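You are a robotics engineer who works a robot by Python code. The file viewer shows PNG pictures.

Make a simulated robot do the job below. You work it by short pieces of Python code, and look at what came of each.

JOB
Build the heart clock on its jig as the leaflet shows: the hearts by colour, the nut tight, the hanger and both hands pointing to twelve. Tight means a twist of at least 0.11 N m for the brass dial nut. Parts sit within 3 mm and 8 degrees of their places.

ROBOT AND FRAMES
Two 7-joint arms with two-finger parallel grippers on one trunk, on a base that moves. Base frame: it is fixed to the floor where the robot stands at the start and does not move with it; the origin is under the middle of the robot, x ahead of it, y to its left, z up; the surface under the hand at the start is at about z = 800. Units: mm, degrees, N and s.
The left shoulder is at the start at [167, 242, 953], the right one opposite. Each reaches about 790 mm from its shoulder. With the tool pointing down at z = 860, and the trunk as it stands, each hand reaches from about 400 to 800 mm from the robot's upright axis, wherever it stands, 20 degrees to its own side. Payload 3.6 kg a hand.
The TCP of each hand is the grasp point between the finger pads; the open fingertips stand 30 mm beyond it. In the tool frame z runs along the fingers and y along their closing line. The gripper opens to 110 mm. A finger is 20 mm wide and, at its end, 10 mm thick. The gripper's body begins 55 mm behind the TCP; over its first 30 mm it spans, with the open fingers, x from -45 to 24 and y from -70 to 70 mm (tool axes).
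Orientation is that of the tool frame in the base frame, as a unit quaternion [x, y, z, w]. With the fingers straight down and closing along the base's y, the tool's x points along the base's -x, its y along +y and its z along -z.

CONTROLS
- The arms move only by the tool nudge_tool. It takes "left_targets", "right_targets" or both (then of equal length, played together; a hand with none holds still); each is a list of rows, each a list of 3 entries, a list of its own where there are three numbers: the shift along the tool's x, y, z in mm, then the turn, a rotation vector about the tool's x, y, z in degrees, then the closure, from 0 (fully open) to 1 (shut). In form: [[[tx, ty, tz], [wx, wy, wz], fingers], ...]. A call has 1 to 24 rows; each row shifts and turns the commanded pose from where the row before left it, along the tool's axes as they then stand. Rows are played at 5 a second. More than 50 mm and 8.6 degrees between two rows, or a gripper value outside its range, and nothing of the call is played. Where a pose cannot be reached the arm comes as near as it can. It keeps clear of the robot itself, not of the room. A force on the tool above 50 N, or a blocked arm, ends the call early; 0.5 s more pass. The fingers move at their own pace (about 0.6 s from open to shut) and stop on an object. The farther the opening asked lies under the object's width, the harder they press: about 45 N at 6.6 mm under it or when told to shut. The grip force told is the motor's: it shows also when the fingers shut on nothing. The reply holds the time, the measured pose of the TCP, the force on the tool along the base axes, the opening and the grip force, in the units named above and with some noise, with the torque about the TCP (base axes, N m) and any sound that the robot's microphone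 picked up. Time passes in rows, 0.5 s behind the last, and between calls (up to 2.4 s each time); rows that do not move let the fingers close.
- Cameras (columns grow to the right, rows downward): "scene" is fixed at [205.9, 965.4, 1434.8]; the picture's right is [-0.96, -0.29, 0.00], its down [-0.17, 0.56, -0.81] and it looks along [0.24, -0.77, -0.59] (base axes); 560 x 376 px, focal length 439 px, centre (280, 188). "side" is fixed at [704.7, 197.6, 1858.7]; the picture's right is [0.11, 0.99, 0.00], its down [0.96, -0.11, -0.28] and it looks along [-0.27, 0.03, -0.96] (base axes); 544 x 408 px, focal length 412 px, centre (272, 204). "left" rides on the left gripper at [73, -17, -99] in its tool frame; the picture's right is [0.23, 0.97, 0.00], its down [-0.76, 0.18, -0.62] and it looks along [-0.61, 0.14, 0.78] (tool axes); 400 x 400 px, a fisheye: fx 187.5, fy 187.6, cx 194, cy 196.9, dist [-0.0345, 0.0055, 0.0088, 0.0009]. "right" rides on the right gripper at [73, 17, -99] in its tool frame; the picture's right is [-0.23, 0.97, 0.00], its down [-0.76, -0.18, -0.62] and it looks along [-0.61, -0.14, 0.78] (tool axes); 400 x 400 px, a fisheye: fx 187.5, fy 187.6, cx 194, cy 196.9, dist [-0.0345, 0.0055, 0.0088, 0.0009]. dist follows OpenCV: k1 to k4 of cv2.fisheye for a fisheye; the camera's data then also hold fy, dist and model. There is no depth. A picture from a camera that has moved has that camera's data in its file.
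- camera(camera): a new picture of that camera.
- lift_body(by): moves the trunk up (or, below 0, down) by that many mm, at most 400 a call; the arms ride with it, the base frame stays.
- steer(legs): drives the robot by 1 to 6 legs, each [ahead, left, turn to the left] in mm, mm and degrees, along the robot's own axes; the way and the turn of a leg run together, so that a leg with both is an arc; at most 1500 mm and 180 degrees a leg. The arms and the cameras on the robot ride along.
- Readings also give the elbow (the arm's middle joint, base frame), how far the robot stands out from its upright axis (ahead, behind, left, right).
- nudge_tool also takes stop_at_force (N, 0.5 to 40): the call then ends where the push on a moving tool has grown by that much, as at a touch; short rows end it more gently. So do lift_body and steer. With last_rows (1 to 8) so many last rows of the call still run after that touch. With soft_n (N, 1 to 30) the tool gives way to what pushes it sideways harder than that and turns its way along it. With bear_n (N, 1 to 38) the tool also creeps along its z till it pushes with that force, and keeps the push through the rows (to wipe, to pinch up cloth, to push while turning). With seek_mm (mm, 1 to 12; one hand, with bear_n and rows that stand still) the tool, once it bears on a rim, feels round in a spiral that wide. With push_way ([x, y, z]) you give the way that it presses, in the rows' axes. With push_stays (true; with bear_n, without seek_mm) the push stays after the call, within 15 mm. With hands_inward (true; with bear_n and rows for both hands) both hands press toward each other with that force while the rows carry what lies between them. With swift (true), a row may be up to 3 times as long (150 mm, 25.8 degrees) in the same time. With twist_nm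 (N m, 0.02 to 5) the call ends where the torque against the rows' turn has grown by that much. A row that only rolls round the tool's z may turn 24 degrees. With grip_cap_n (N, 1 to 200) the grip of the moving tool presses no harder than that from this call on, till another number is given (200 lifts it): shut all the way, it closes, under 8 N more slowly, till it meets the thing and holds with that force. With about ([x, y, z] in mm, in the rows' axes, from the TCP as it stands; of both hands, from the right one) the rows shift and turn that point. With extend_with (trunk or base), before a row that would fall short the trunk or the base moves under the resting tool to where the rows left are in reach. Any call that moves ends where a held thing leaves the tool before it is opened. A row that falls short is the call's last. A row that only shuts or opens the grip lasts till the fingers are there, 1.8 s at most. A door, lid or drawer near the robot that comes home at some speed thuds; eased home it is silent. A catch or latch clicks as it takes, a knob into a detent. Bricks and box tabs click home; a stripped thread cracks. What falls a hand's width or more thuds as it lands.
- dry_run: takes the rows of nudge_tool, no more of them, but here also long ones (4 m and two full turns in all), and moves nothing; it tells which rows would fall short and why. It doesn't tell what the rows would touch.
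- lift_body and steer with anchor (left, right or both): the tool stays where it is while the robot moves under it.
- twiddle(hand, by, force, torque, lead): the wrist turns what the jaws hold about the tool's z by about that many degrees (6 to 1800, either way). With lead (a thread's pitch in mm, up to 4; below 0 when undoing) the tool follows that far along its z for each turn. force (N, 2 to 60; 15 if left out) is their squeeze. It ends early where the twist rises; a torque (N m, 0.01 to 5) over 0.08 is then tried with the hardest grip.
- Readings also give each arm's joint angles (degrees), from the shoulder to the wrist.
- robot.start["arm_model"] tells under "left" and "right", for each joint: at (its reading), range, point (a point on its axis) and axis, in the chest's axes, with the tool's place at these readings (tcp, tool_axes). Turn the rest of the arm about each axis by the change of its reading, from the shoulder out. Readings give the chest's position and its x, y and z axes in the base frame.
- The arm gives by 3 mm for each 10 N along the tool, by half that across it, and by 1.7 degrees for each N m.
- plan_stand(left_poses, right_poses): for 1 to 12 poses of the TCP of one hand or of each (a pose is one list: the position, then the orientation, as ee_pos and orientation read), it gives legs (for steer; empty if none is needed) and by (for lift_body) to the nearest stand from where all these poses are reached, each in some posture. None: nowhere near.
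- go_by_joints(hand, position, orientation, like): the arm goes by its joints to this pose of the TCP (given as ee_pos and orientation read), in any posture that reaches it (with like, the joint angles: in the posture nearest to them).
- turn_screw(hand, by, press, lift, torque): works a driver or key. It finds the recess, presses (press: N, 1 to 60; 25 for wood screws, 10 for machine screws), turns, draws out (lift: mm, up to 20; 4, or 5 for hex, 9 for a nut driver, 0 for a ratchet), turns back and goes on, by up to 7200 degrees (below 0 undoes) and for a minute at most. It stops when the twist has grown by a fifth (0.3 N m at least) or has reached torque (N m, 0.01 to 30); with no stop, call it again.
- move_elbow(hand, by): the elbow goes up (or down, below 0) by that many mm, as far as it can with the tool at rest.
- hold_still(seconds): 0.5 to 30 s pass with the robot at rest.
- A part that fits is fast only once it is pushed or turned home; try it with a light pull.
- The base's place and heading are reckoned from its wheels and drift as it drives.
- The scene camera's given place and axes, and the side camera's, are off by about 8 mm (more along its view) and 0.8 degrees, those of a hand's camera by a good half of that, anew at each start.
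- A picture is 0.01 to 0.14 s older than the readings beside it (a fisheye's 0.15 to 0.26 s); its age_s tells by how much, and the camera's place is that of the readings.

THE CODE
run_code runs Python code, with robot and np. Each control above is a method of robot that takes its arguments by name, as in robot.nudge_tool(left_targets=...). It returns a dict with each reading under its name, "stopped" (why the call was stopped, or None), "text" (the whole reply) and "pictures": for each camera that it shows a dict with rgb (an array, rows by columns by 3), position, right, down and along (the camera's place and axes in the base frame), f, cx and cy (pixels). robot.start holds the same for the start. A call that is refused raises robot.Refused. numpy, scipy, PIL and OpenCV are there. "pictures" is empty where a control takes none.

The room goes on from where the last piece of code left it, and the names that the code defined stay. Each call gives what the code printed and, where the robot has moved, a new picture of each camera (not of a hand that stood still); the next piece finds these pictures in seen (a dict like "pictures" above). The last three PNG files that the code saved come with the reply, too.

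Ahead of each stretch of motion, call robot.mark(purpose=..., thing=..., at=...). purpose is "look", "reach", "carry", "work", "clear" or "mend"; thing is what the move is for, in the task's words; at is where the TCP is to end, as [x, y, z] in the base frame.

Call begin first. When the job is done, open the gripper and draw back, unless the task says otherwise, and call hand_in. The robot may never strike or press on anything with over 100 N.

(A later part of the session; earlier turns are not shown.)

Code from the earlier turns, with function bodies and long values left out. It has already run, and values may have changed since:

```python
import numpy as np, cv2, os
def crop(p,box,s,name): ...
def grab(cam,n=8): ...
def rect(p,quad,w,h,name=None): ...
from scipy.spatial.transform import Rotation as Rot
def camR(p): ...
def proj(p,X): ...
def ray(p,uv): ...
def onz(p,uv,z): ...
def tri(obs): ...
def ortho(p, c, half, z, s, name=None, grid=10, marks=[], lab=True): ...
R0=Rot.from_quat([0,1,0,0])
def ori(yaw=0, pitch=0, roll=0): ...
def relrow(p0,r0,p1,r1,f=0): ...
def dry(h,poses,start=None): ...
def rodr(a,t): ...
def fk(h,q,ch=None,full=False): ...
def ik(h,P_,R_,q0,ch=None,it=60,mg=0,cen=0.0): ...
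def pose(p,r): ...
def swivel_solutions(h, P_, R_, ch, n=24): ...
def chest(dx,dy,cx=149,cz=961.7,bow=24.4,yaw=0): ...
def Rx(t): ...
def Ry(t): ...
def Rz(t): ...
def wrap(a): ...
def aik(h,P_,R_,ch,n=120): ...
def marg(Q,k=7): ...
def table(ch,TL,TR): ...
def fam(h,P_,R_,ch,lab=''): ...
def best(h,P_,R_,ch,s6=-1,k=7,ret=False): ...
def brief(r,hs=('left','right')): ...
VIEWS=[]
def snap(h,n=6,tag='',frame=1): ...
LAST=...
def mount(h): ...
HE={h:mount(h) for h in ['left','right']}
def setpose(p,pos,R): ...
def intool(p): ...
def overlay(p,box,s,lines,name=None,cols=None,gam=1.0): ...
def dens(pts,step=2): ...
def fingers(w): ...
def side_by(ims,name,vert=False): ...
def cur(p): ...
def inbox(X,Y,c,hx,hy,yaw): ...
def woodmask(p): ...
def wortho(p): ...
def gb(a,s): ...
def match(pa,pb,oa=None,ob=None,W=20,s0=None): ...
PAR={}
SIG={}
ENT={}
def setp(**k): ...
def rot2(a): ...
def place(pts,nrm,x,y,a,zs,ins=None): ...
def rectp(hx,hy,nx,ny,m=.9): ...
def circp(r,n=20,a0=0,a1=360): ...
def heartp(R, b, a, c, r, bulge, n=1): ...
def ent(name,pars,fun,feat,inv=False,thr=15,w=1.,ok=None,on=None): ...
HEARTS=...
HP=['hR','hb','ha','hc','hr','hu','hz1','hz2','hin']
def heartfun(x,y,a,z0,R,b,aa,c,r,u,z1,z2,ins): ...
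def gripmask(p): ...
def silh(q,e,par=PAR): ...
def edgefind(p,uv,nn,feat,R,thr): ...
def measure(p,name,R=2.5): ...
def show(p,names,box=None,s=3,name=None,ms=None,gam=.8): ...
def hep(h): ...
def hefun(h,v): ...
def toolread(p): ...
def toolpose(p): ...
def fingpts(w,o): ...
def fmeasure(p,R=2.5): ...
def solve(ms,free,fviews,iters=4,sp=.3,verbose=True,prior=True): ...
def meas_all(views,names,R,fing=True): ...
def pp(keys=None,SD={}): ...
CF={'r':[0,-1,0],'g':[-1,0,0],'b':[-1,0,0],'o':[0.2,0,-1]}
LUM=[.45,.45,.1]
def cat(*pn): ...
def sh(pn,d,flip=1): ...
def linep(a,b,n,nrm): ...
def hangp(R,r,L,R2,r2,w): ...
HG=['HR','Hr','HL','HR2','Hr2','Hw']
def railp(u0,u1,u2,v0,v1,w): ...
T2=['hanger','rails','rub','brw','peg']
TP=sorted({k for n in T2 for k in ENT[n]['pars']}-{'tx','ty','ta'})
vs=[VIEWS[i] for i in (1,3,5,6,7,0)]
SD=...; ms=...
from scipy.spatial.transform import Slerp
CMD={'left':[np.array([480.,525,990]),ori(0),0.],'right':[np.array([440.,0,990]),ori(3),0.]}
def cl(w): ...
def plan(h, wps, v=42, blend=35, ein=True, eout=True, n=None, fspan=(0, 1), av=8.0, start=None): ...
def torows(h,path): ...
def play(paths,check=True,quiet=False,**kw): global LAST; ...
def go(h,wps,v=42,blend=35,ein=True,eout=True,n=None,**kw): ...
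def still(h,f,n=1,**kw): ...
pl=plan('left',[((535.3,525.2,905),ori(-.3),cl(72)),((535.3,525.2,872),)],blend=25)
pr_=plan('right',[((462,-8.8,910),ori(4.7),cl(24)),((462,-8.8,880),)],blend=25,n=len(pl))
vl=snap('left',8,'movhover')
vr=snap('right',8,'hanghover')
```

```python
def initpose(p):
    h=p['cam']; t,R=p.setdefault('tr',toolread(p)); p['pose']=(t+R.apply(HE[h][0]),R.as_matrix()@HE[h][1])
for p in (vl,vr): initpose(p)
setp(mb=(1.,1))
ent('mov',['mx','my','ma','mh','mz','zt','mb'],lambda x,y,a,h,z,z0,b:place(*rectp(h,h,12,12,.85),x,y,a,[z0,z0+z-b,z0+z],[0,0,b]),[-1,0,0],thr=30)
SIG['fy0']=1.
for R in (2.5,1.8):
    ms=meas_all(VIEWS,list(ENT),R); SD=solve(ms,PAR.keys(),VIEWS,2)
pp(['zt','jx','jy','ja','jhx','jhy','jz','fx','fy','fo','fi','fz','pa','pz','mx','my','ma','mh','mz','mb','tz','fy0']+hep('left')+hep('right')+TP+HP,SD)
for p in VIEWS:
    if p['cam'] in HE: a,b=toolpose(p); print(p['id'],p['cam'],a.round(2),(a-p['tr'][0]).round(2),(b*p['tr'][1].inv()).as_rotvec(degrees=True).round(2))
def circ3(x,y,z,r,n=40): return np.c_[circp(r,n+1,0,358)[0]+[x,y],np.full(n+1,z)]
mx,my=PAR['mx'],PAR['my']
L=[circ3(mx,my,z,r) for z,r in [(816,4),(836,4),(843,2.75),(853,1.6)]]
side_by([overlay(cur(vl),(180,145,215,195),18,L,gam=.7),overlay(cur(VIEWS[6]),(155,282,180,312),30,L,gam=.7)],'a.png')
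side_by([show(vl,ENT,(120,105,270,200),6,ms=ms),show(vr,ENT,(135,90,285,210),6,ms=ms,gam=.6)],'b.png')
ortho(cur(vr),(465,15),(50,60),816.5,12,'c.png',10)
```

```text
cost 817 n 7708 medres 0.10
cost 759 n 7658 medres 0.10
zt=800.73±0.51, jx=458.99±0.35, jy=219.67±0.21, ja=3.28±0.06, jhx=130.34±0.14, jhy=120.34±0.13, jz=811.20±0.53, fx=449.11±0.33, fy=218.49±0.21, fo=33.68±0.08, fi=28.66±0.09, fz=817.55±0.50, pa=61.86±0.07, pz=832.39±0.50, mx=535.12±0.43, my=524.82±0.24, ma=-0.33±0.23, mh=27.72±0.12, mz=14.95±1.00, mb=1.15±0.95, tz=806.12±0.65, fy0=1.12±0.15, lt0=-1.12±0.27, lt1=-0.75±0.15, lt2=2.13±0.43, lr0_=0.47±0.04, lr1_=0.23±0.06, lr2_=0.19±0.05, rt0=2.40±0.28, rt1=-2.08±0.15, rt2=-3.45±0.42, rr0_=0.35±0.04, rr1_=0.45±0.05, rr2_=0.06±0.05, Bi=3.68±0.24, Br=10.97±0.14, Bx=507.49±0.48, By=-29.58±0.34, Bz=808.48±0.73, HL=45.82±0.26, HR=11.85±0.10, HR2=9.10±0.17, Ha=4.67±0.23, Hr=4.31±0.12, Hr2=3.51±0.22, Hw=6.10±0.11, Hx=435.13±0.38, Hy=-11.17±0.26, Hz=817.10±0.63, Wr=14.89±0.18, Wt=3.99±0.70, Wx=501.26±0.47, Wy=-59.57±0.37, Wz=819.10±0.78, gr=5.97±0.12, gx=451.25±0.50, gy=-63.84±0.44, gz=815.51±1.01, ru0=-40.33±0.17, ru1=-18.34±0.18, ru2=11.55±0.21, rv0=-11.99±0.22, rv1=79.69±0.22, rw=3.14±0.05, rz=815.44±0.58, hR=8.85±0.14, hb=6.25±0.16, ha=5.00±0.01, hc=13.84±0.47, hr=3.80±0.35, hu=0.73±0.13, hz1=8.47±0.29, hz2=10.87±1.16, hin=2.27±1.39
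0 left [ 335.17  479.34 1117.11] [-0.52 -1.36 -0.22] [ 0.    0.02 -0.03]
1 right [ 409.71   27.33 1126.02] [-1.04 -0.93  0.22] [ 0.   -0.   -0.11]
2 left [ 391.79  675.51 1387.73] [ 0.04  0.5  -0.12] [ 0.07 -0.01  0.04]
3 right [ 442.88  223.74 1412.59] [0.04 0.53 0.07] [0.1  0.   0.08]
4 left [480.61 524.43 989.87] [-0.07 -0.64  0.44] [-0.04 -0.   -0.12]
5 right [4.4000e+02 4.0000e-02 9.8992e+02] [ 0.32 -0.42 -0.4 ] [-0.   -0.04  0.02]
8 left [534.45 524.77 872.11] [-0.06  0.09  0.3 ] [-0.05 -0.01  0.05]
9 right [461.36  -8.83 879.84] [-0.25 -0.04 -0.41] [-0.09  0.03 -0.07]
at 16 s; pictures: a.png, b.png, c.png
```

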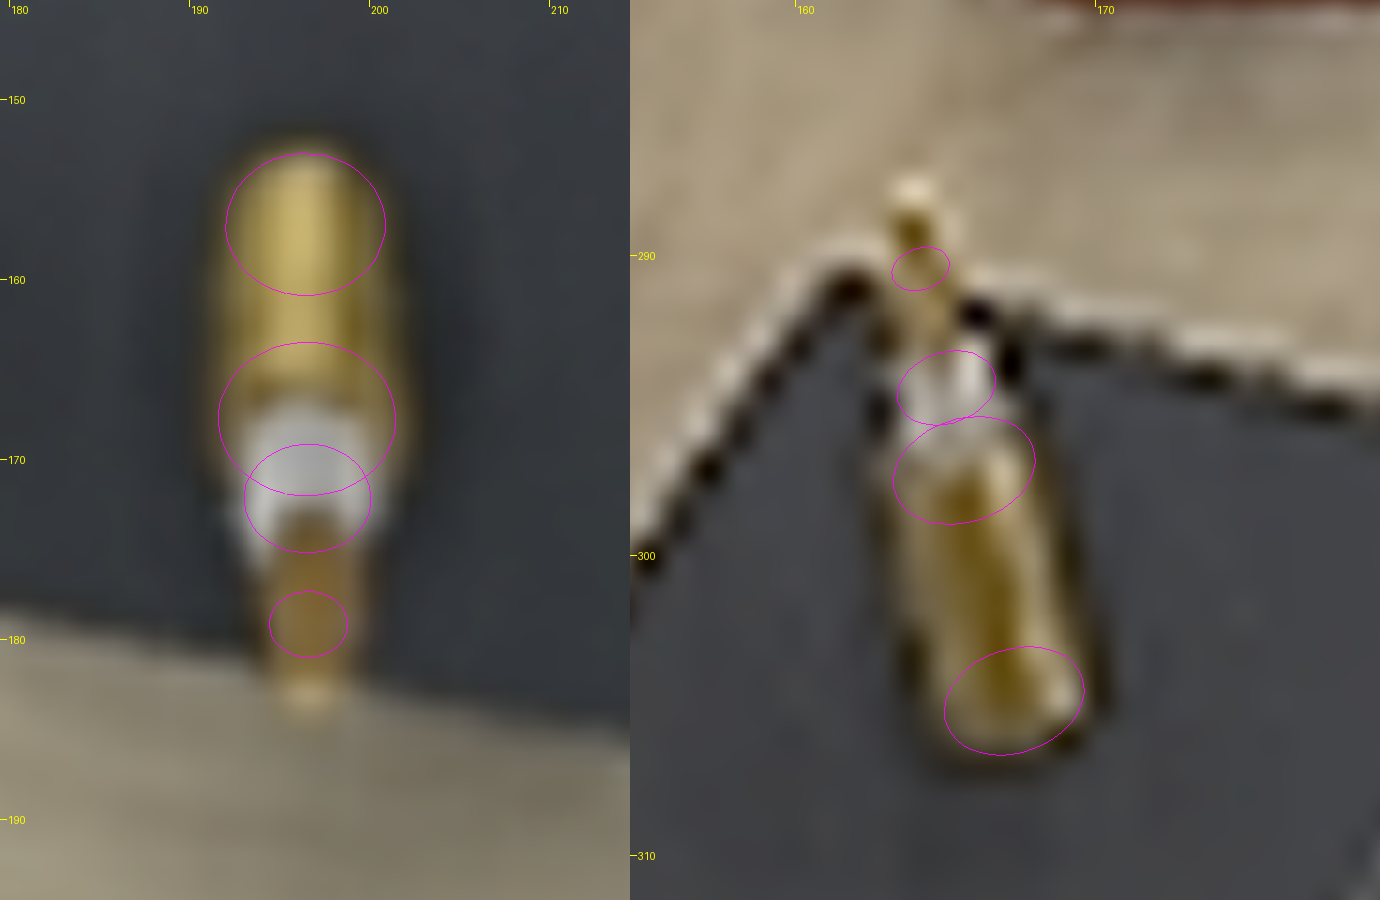

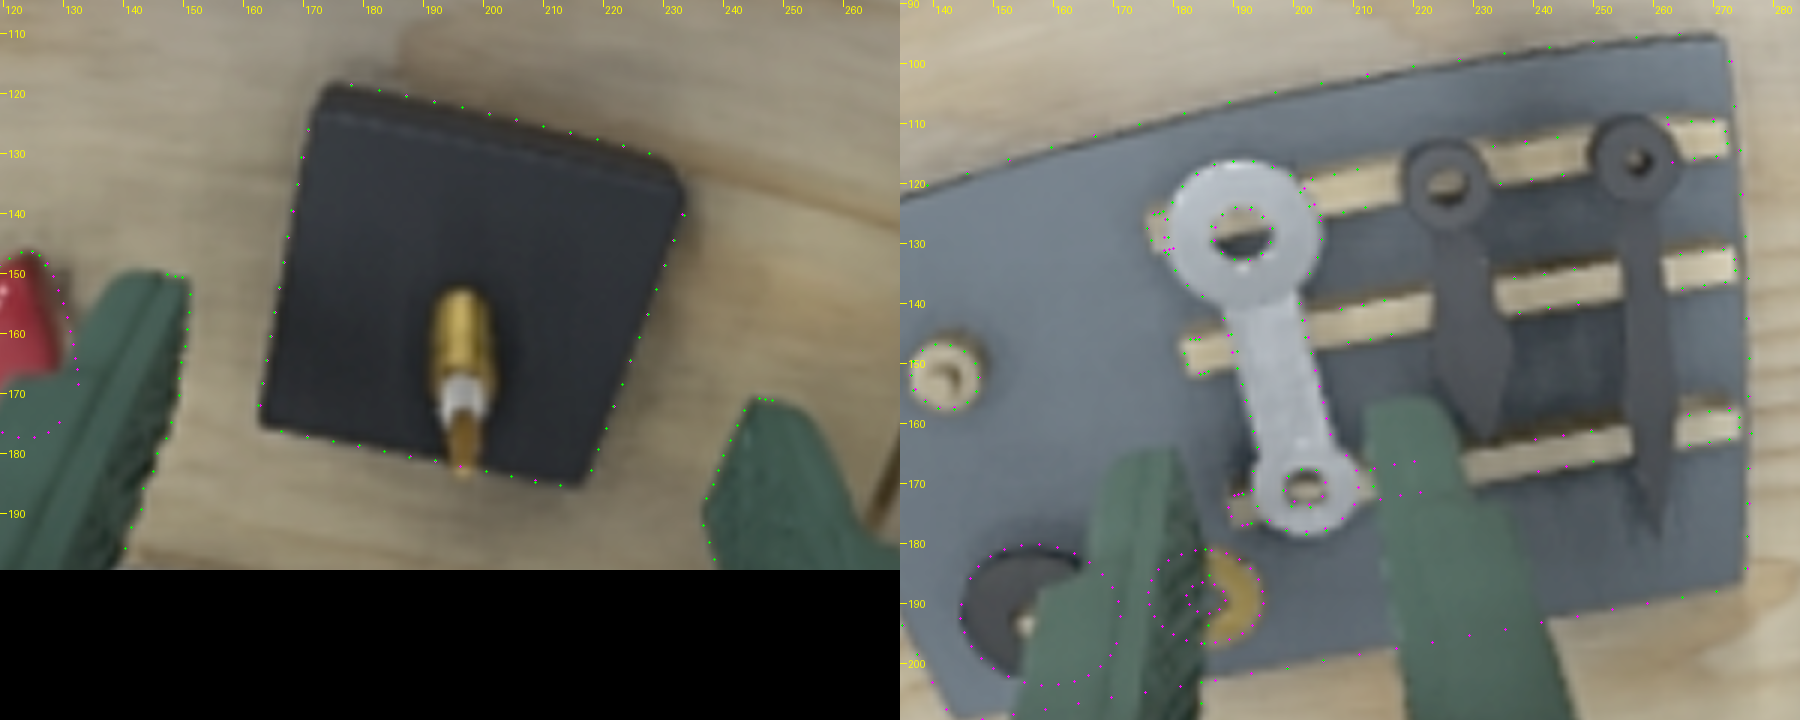

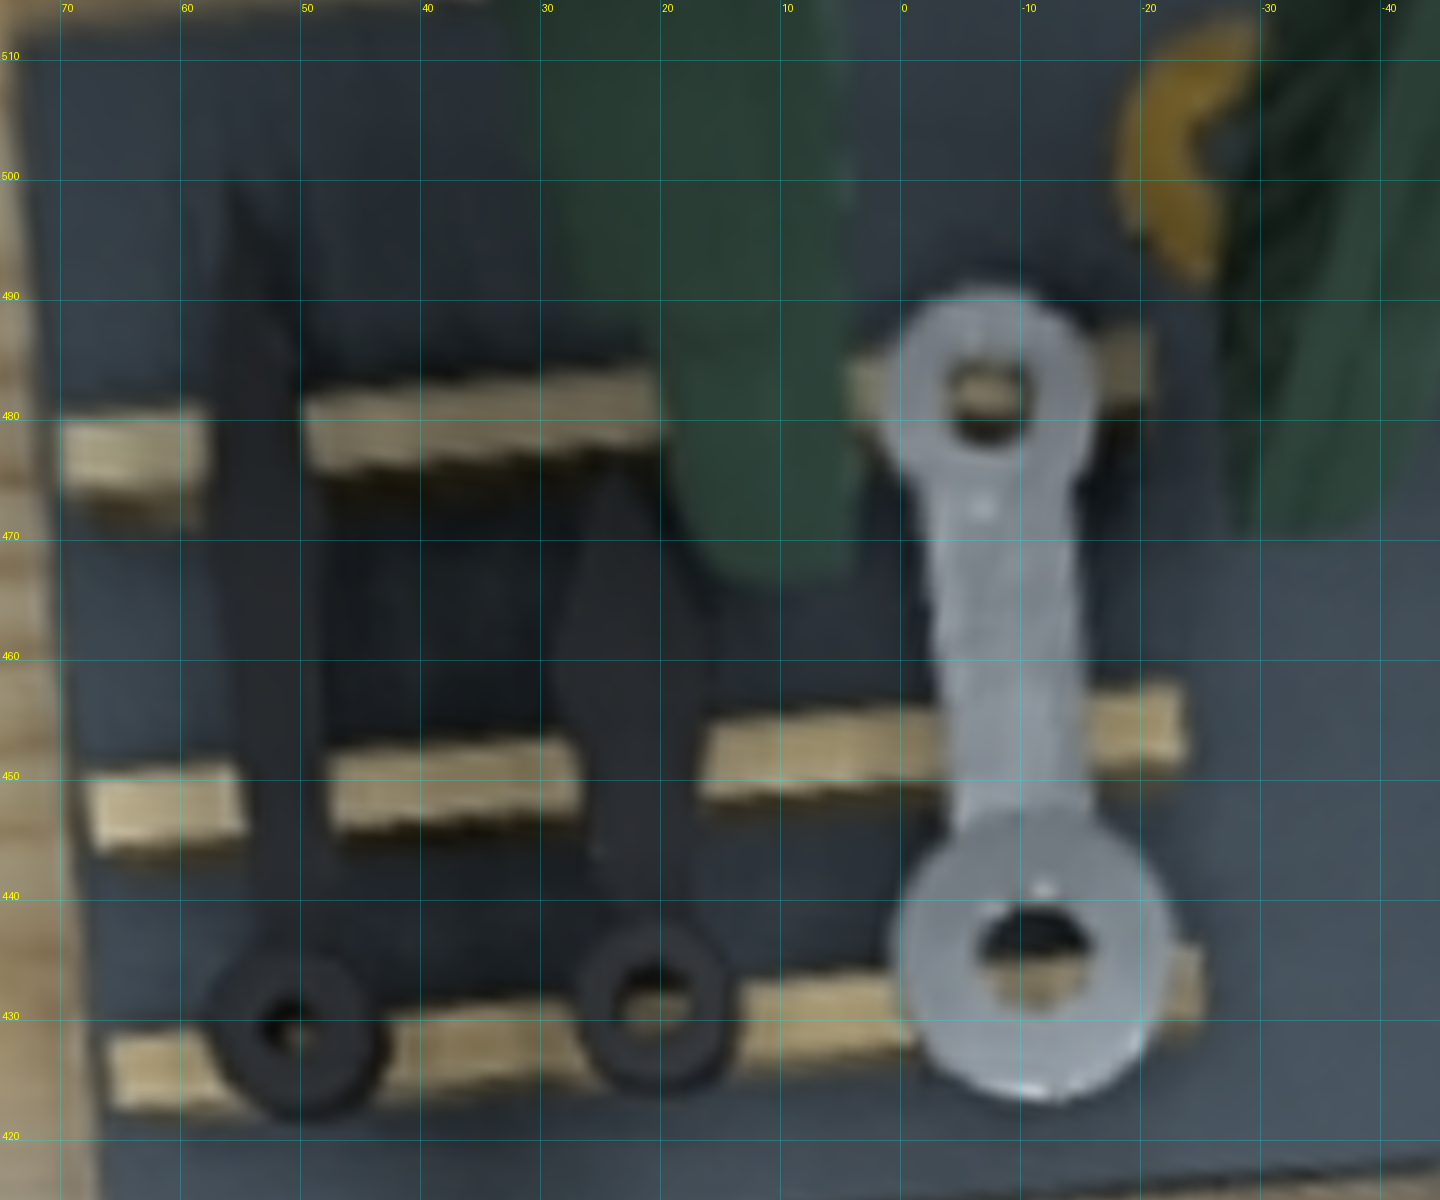

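```python
OFF={}
def setoff(p):
    h=p['cam']; a,b=toolpose(p); OFF[h]=(a-CMD[h][0],b*CMD[h][1].inv()); print('tool',h,a.round(2),(b*R0.inv()).as_euler('ZYX',degrees=True).round(2),'off',OFF[h][0].round(2),OFF[h][1].as_rotvec(degrees=True).round(2))
def tgt(h,p,R=None,f=None): return (np.array(p,float)-OFF[h][0],None if R is None else OFF[h][1].inv()*R,f)
setoff(vl);setoff(vr)
robot.mark(purpose='reach',thing='clock movement',at=[535.1,524.8,839])
r=go('left',[tgt('left',(PAR['mx'],PAR['my'],839),ori(PAR['ma']),cl(68))],v=20)
r=still('left',1.0,grip_cap_n=25)
vg=snap('left',6,'movgrip')
```

```text
tool left [534.45 524.77 872.11] [-0.34 -0.18 -0.02] off [-0.85 -0.43  0.11] [-0.02 -0.18 -0.04]
tool right [461.36  -8.83 879.84] [ 4.78 -0.05 -0.04] off [-0.64 -0.03 -0.16] [-0.04 -0.06  0.08]
t=17.4 stopped=None
 left p=[536.9, 525.8, 838.0] ypr=[-0.5  0.   0. ] F=[0.2, -0.3, 0.5] T=[0.03, -0.01, 0.01] w=68.1 gf=0.2 q=[52, 50, -62, 88, 93, -97, 62]
   ["left joints allow a turn about the tool's z of: [230.0, -110.0]"]
t=18.4 stopped=None
 left p=[537.3, 526.3, 837.8] ypr=[-0.3  0.2  0.1] F=[-0.1, 0.0, 1.0] T=[0.0, -0.05, -0.02] w=55.4 gf=21.9 q=[52, 50, -62, 88, 93, -97, 62]
   ["left joints allow a turn about the tool's z of: [230.0, -110.0]"]
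at 18 s; pictures: scene, left, side
```

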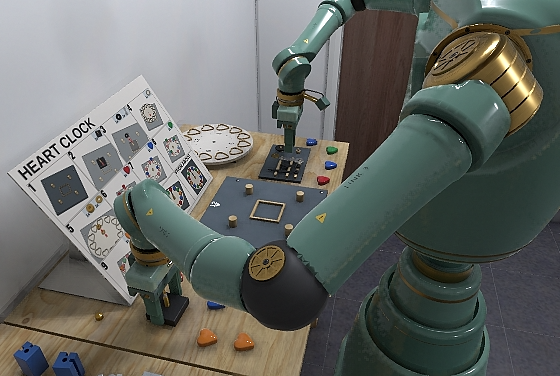

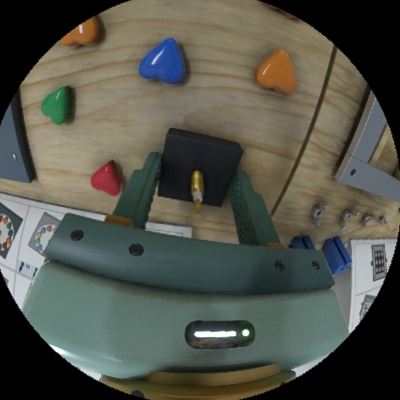

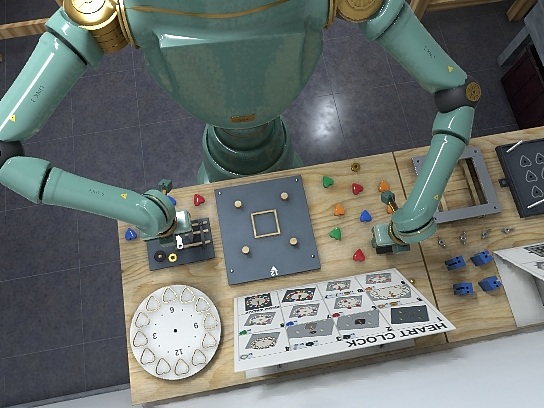

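```python
JIG=['jig','frameo','framei']+['post%d'%i for i in range(4)]+['postb%d'%i for i in range(4)]
STATIC=set(JIG+['tray','edge','nut','dial','rails','rub','brw','peg','hanger']+list(HEARTS))
def loc(p,names=None,free=(),Rs=(3,2,1.5),verbose=False):
    initpose(p); names=list(STATIC if names is None else names); p['ents']=names
    for R in Rs:
        ms=meas_all([p],names,R,False); SD=solve(ms,free,[p],2,verbose=verbose)
    p['ms']=ms; setoff(p); print('  vs reading',(toolpose(p)[0]-p['tr'][0]).round(2),'n',sum(len(m['uv']) for m in ms),'med',np.median(np.abs(np.concatenate([m['r'] for m in ms]))).round(2))
    if free: pp(free,SD)
    return ms
for v in VIEWS: v['ents']=list(ENT)
loc(vg,list(STATIC)+['mov'],[])
tp,tr=toolpose(vg); print('movement bottom centre in tool',tr.inv().apply(np.array([PAR['mx'],PAR['my'],PAR['zt']])-tp).round(2))
INH=tr.inv().apply(np.array([PAR['mx'],PAR['my'],PAR['zt']])-tp)
robot.mark(purpose='carry',thing='clock movement',at=[449,218.5,866])
r=go('left',[((536,525,905),ori(0)),((449.5,218.8,905),ori(3.28)),((449.5,218.8,866),)],blend=[40,25])
vl=snap('left',8,'movabove')
```

```text
tool left [536.45 525.18 838.54] [-0.3   0.15  0.  ] off [ 0.47 -0.07 -0.35] [-0.02 -0.03 -0.02]
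  vs reading [-1.07 -1.   -0.28] n 141 med 0.79
movement bottom centre in tool [ 1.22 -0.37 37.81]
t=21.4 stopped=None
 left p=[450.8, 217.5, 864.4] ypr=[ 3.1 -0.   0.1] F=[-0.2, -0.4, 0.1] T=[-0.02, 0.02, 0.02] w=55.4 gf=21.7 q=[62, 16, -82, 99, 94, -113, 120]
   ["left joints allow a turn about the tool's z of: [290.0, -50.0]"]
at 21 s; pictures: scene, left, side
```

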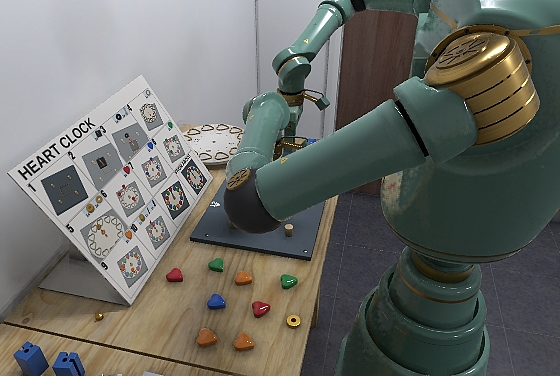

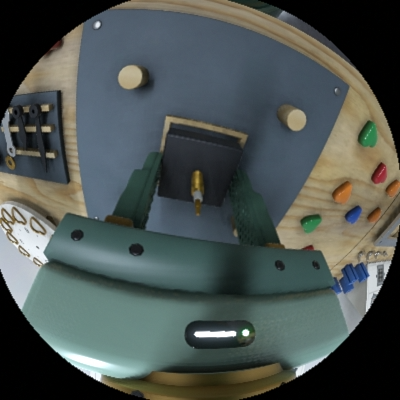

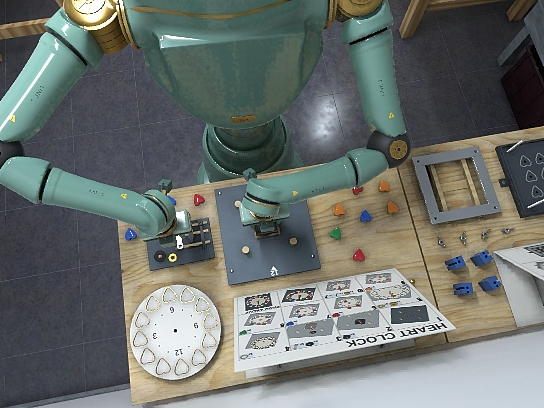

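```python
_gm=gripmask
def gripmask(p):
    if 'gm' not in p:
        m=_gm(p)
        for pts in p.get('occ',[]):
            mm=np.zeros_like(m); cv2.fillConvexPoly(mm,cv2.convexHull(np.round(proj(intool(p),pts)).astype(np.int32)),1); m=m|cv2.dilate(mm,np.ones((5,5),np.uint8))
        p['gm']=m
    return p['gm']
def boxpts(c,hx,hy,z0,z1): return np.array([[c[0]+a*hx,c[1]+b*hy,z] for a in (-1,0,1) for b in (-1,0,1) for z in (z0,z1)])
v2=snap('left',8,'movabove2')
print(np.abs(v2['f32']-vl['f32']).mean(),v2['position'],vl['position'],v2['age_s'])
for v in (vl,v2):
    v['occ']=[boxpts(INH,27,27,INH[2]-16,INH[2])]; loc(v)
tp,tr=toolpose(v2); c=tp+tr.apply(INH); print('bottom centre',c,'frame',PAR['fx'],PAR['fy'],PAR['ja'])
def sq(c,h,a,z): return dens([[*(np.array(c[:2])+rot2(a)@np.array(t)*h),z] for t in [(1,1),(1,-1),(-1,-1),(-1,1),(1,1)]])
ya=(tr*R0.inv()).as_euler('ZYX',degrees=True)[0]
side_by([show(v2,STATIC,(0,0,400,240),2.5,ms=v2['ms']),overlay(cur(v2),(150,105,260,215),7,[sq(c,27.8,ya,c[2]),sq(c,27,ya,c[2]+15),sq((PAR['fx'],PAR['fy']),PAR['fi'],PAR['ja'],PAR['fz'])],cols=[(255,0,255,200)]*2+[(0,255,0,200)],gam=.6)],'a.png')
```

```text
1.1598849 [378.9 196.6 964. ] [378.9 196.6 964. ] 0.173
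tool left [450.48 217.59 864.01] [3.17 0.06 0.18] off [ 0.98 -1.21 -1.99] [ 0.17  0.07 -0.11]
  vs reading [-0.32 -0.02 -0.68] n 458 med 0.63
tool left [450.48 217.59 864.01] [3.17 0.06 0.18] off [ 0.98 -1.21 -1.99] [ 0.17  0.07 -0.11]
  vs reading [-0.32 -0.02 -0.68] n 457 med 0.63
bottom centre [449.22630287 217.27351268 826.20184639] frame 449.1131183847175 218.48863781092388 3.2774212640622746
at 21 s; pictures: a.png
```

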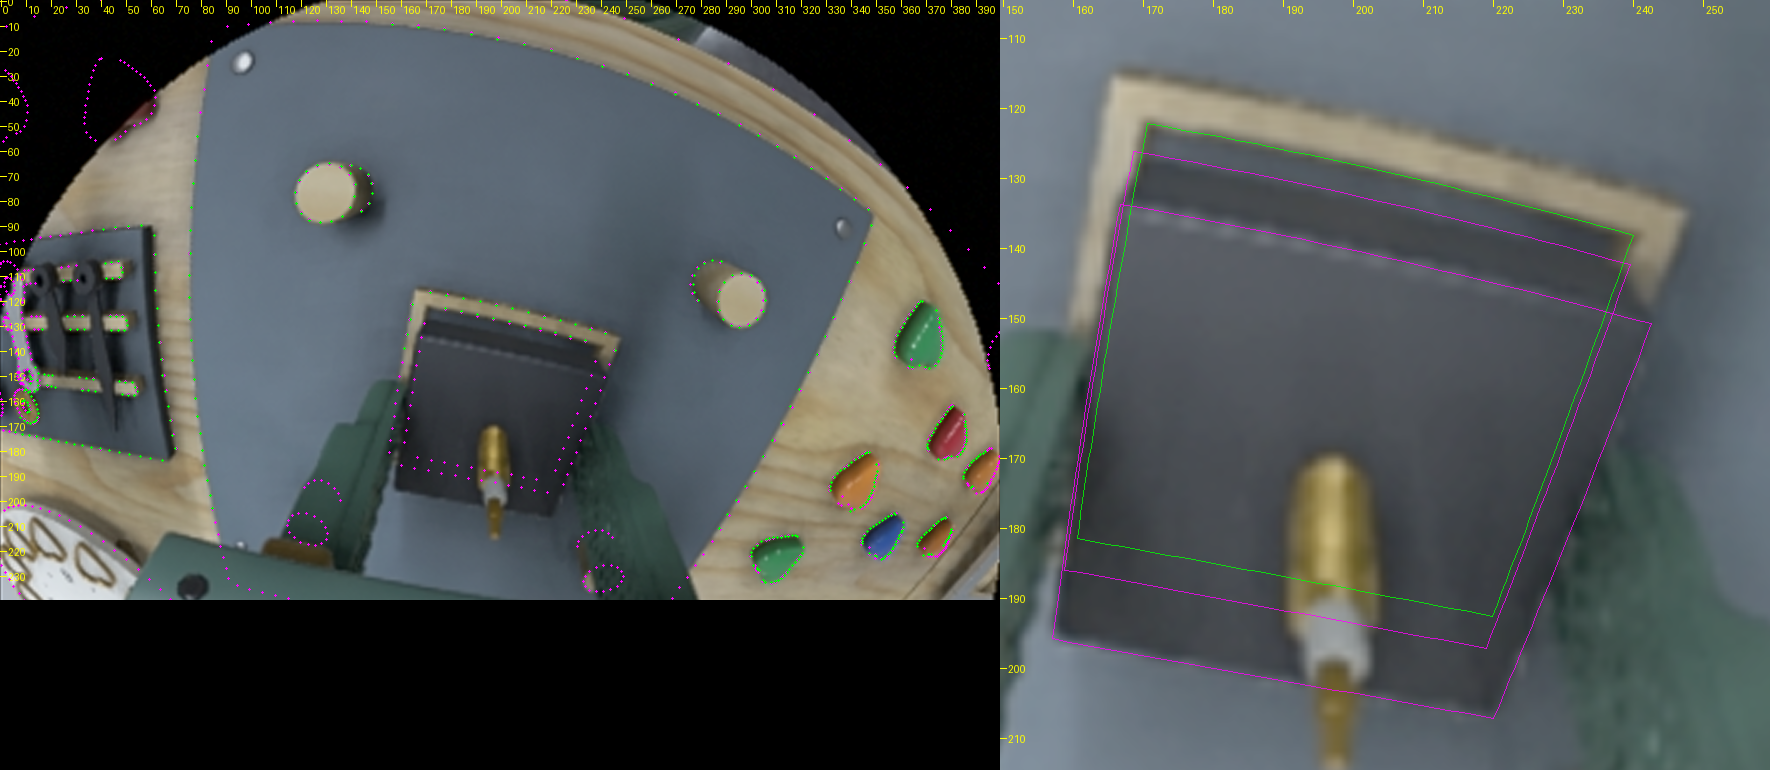

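```python
LAST=robot.hold_still(seconds=0.5); brief(LAST,['left'])
v2=snap('left',8,'movabove3'); v2['occ']=vl['occ']; loc(v2)
tp,tr=toolpose(v2); c=tp+tr.apply(INH); print('bottom centre',c)
```

```text
t=21.9 stopped=None
 left p=[450.9, 217.7, 864.6] ypr=[ 3.1 -0.   0.1] F=[0.1, 0.2, -0.6] T=[0.0, -0.02, 0.0] w=55.4 gf=22.0 q=[62, 16, -82, 99, 94, -113, 120]
tool left [450.59 217.78 864.29] [3.15 0.06 0.18] off [ 1.09 -1.02 -1.71] [ 0.18  0.07 -0.13]
  vs reading [-0.26 -0.08 -0.6 ] n 458 med 0.6
bottom centre [449.34222994 217.47076464 826.48333058]
at 22 s; pictures: scene, side
```

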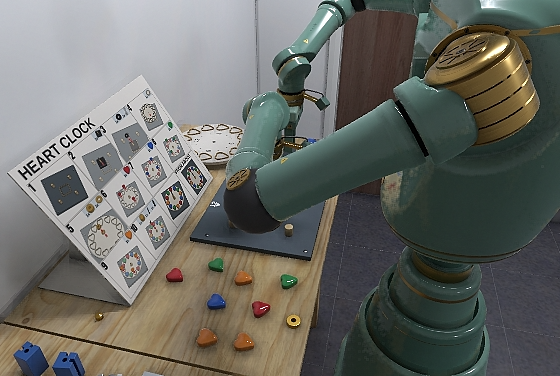

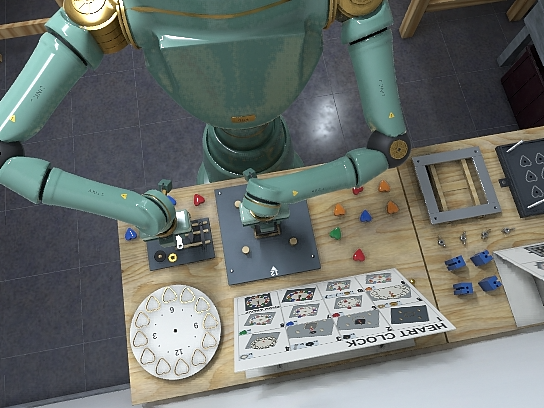

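```python
def shift(h,d,dyaw=0,f=None,v=10,n=None,settle=1,**kw):
    p=plan(h,[(CMD[h][0]+np.array(d,float),Rot.from_euler('z',dyaw,degrees=True)*CMD[h][1],f)],v=v,n=n,ein=False)
    return play({h:p+[p[-1]]*settle},**kw)
robot.mark(purpose='carry',thing='clock movement',at=[450.3,218.8,849])
d=np.array([PAR['fx'],PAR['fy'],819.5])-c; print(d)
r=shift('left',d,.13,v=6)
v2=snap('left',8,'movnear'); v2['occ']=vl['occ']; loc(v2)
tp,tr=toolpose(v2); c=tp+tr.apply(INH); print('bottom centre',c)
```

```text
[-0.22911155  1.01787317 -6.98333058]
t=22.7 stopped=None
 left p=[449.1, 220.6, 858.2] ypr=[ 3.2 -0.   0.2] F=[0.5, 0.6, -0.6] T=[-0.01, -0.01, 0.0] w=55.4 gf=22.0 q=[61, 17, -83, 99, 93, -112, 119]
   ["left joints allow a turn about the tool's z of: [290.0, -50.0]"]
tool left [448.77 219.9  858.81] [ 3.16 -0.01  0.23] off [-0.5   0.08 -0.21] [ 0.23  0.   -0.25]
  vs reading [-0.18 -0.58  0.55] n 428 med 0.57
bottom centre [447.56176184 219.61583543 820.99562551]
at 23 s; pictures: scene, left, side
```

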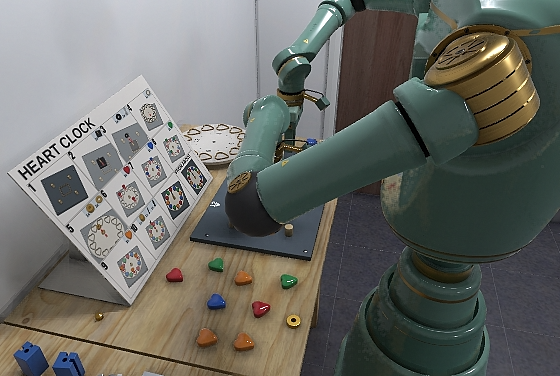

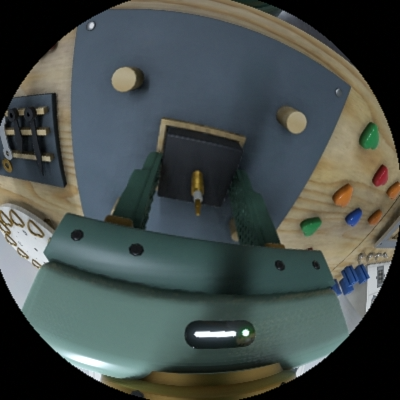

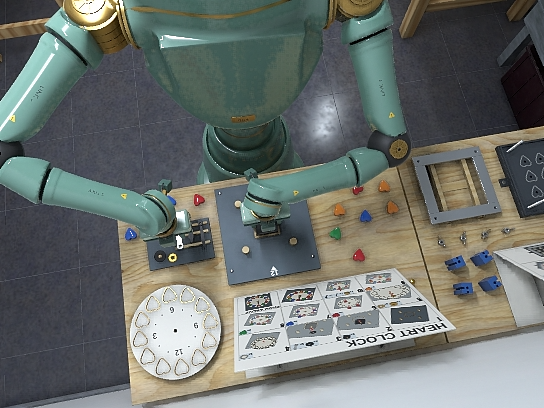

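```python
r=shift('left',np.array([450.6,218.75,857.0])-CMD['left'][0],.1,v=4)
v2=snap('left',8,'movnear2'); v2['occ']=vl['occ']; loc(v2)
tp,tr=toolpose(v2); c=tp+tr.apply(INH); print('bottom centre',c)
```

```text
t=23.4 stopped=None
 left p=[450.9, 219.0, 857.0] ypr=[ 3.8 -0.1  0.2] F=[0.1, -0.7, -0.7] T=[0.02, -0.03, -0.01] w=55.4 gf=22.2 q=[61, 16, -82, 98, 93, -112, 119]
   ["left joints allow a turn about the tool's z of: [290.0, -50.0]"]
tool left [450.6  219.51 856.84] [ 3.67 -0.02  0.26] off [-0.    0.76 -0.16] [ 0.26 -0.    0.16]
  vs reading [ 0.12 -0.23 -0.19] n 425 med 0.55
bottom centre [449.3989082  219.2383454  819.02820431]
at 23 s; pictures: scene, side
```

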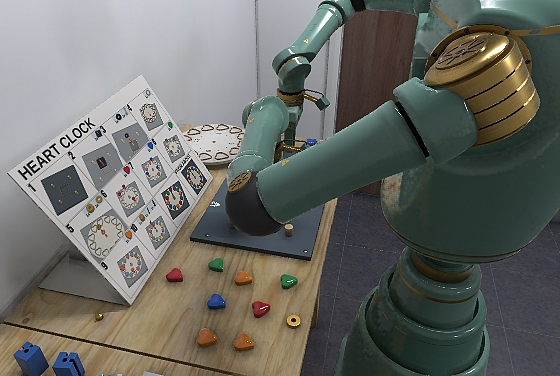

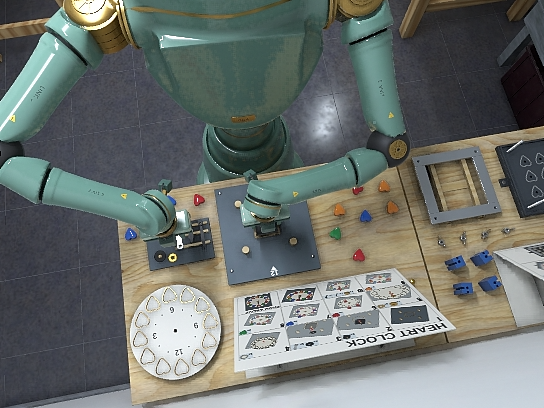

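```python
p0=CMD['left'][0]+[-.15,-.5,0]
path=[(np.r_[p0[:2],z],CMD['left'][1],1.) for z in (856,854,852,850,848.5,847.5,846.5)]
r=play({'left':path},stop_at_force=5)
v2=snap('left',8,'movin'); v2['occ']=vl['occ']; loc(v2)
tp,tr=toolpose(v2); c=tp+tr.apply(INH); print('bottom centre',c)
```

```text
t=24.9 stopped=stopped in row 5 (left hand): the force on the tool changed by as much as was asked; the commanded pose now lies on the row's line, as far along as the tool got
 left p=[452.0, 219.1, 851.4] ypr=[3.3 0.1 0.2] F=[-1.2, 1.3, -1.1] T=[0.02, 0.02, -0.05] w=55.4 gf=21.8 q=[61, 16, -83, 97, 92, -111, 118]
   ["left joints allow a turn about the tool's z of: [290.0, -50.0]", "stopped in row 5 (left hand): the force on the tool changed by as much as was asked; the commanded pose now lies on the row's line, as far along as the tool got"]
tool left [450.63 218.09 851.11] [3.31 0.16 0.41] off [-1.37 -1.01 -0.29] [ 0.4   0.18 -0.2 ]
  vs reading [-1.12 -0.26  0.04] n 400 med 0.53
bottom centre [449.31263403 217.92096909 813.30198808]
at 25 s; pictures: scene, left, side
```

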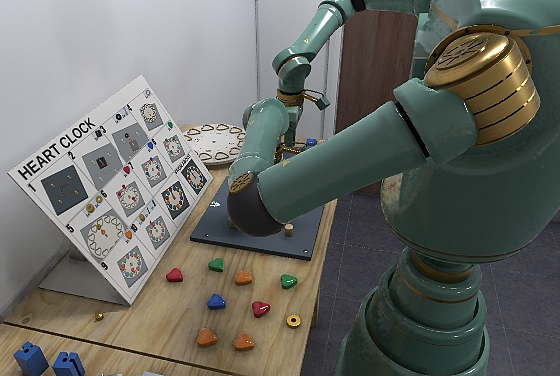

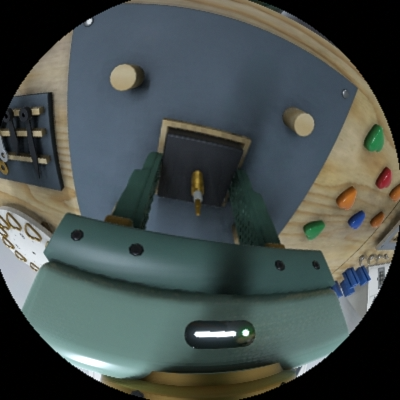

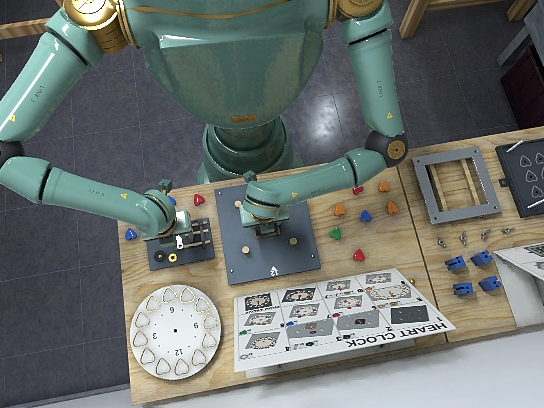

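```python
CMD['left'][0]=np.array([450.45,218.25,851.0])
robot.mark(purpose='work',thing='clock movement',at=[450.4,218.3,849])
r=play({'left':[(CMD['left'][0],CMD['left'][1],1.)]*4},check=False,bear_n=6)
v2=snap('left',8,'movin2'); v2['occ']=vl['occ']; loc(v2)
tp,tr=toolpose(v2); c=tp+tr.apply(INH); print('bottom centre',c)
ya=(tr*R0.inv()).as_euler('ZYX',degrees=True)[0]
overlay(cur(v2),(150,105,260,215),9,[sq(c,27.8,ya,c[2]),sq(c,27,ya,c[2]+15),sq((PAR['fx'],PAR['fy']),PAR['fi'],PAR['ja'],PAR['fz'])],'a.png',cols=[(255,0,255,200)]*2+[(0,255,0,200)],gam=.6)
```

```text
t=25.9 stopped=None
 left p=[451.9, 219.1, 851.2] ypr=[3.3 0.1 0.1] F=[-3.3, 5.9, 6.5] T=[0.02, 0.04, -0.07] w=55.4 gf=21.6 q=[61, 16, -83, 97, 92, -111, 118]
   ["left joints allow a turn about the tool's z of: [290.0, -50.0]"]
tool left [450.64 218.11 850.85] [3.29 0.12 0.29] off [-1.26 -0.99 -0.35] [ 0.29  0.13 -0.22]
  vs reading [-1.09 -0.73 -0.08] n 402 med 0.52
bottom centre [449.34651035 217.86287451 813.04219387]
at 26 s; pictures: scene, side, a.png
```

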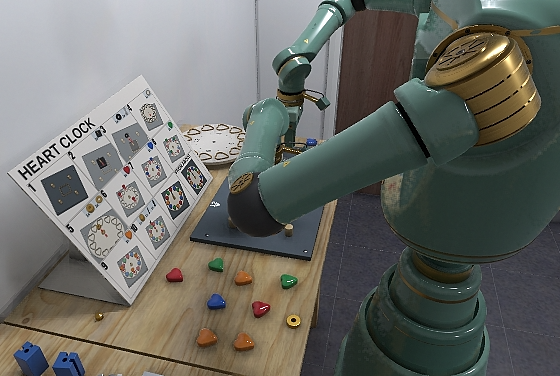

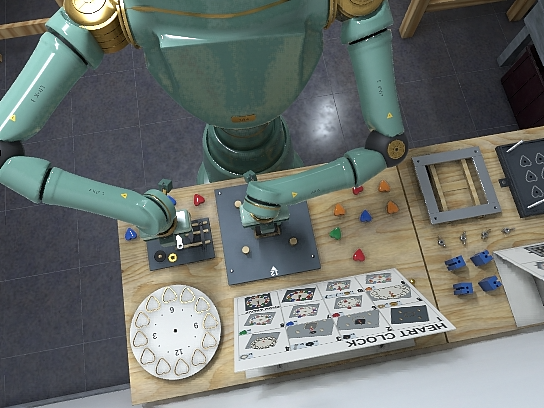

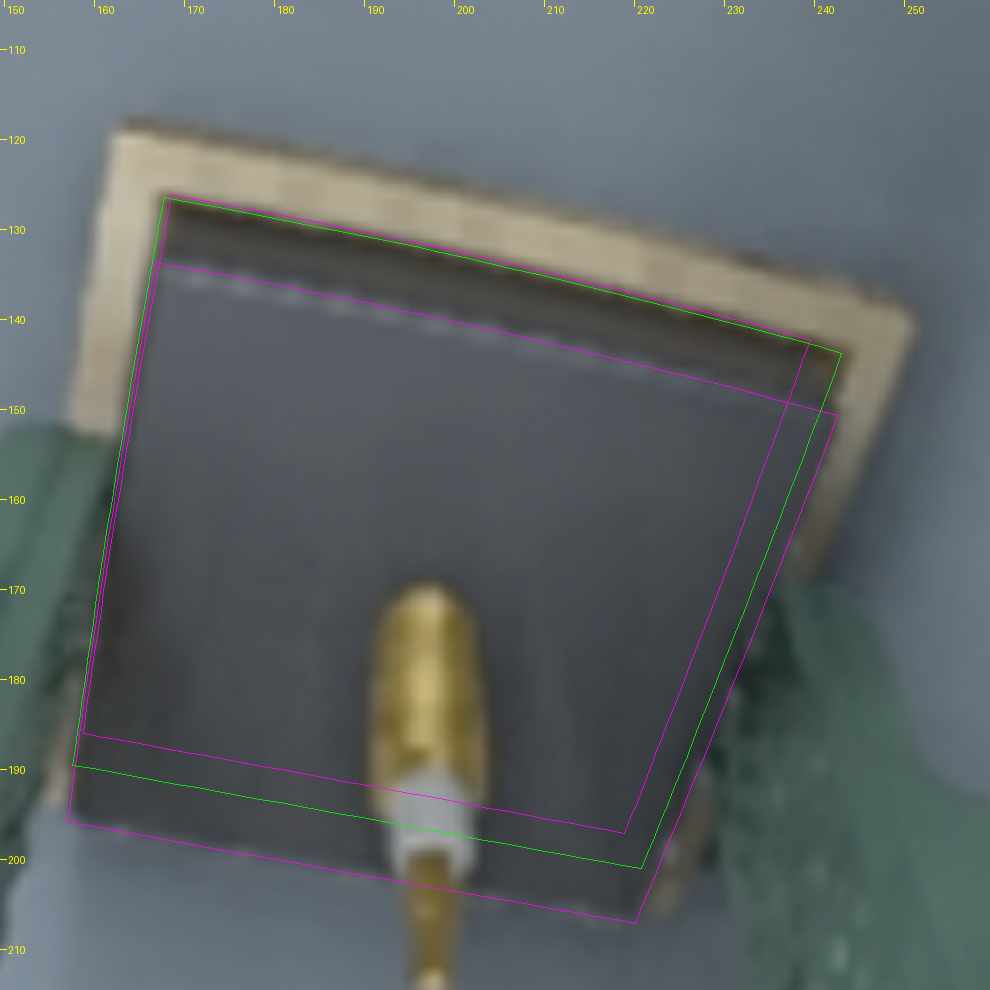

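```python
CMD['left'][0]=np.array([450.45,218.25,849.0])
robot.mark(purpose='clear',thing='clock movement',at=[450,218,905])
p0,R_,_=CMD['left']
path=[(p0+[0,0,1.5],R_,cl(62)),(p0+[0,0,2],R_,cl(68))]
path+=plan('left',[((450,218.3,905),None,cl(68))],v=30,start=path[-1])
r=play({'left':path+[path[-1]]})
vl=snap('left',8,'movdone')
setp(Mx=449.2,My=218.3,Ma=(3.28,3),Mz=(827,4),Mh=(27,1))
ent('movtop',['Mx','My','Ma','Mh','Mz'],lambda x,y,a,h,z:place(*rectp(h,h,12,12,.85),x,y,a,[z]),[-1,0,0],thr=20)
STATIC-={'framei'}
loc(vl)
def shaft(x,y,z0): return [circ3(x,y,z0+z,r) for z,r in [(0,4),(22,4),(30,3),(42,1.8)]]
overlay(cur(vl),(155,100,245,180),13,[sq((PAR['fx'],PAR['fy']),PAR['fi'],PAR['ja'],PAR['fz']),sq((PAR['fx'],PAR['fy']),27,PAR['ja'],PAR['jz']+15.5)]+shaft(PAR['fx'],PAR['fy'],PAR['jz']+15.5),'a.png',gam=.6)
```

```text
t=27.5 stopped=None
 left p=[452.0, 216.5, 902.5] ypr=[3.3 0.1 0.1] F=[0.6, 1.1, 0.0] T=[0.0, 0.03, 0.0] w=68.1 gf=0.1 q=[68, 17, -83, 102, 102, -116, 125]
   ["left joints allow a turn about the tool's z of: [310.0, -50.0]"]
tool left [450.14 217.36 902.93] [3.34 0.13 0.29] off [ 0.14 -0.94 -2.07] [ 0.28  0.15 -0.17]
  vs reading [-1.28  0.51 -0.4 ] n 610 med 0.5
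at 28 s; pictures: scene, left, side, a.png
```

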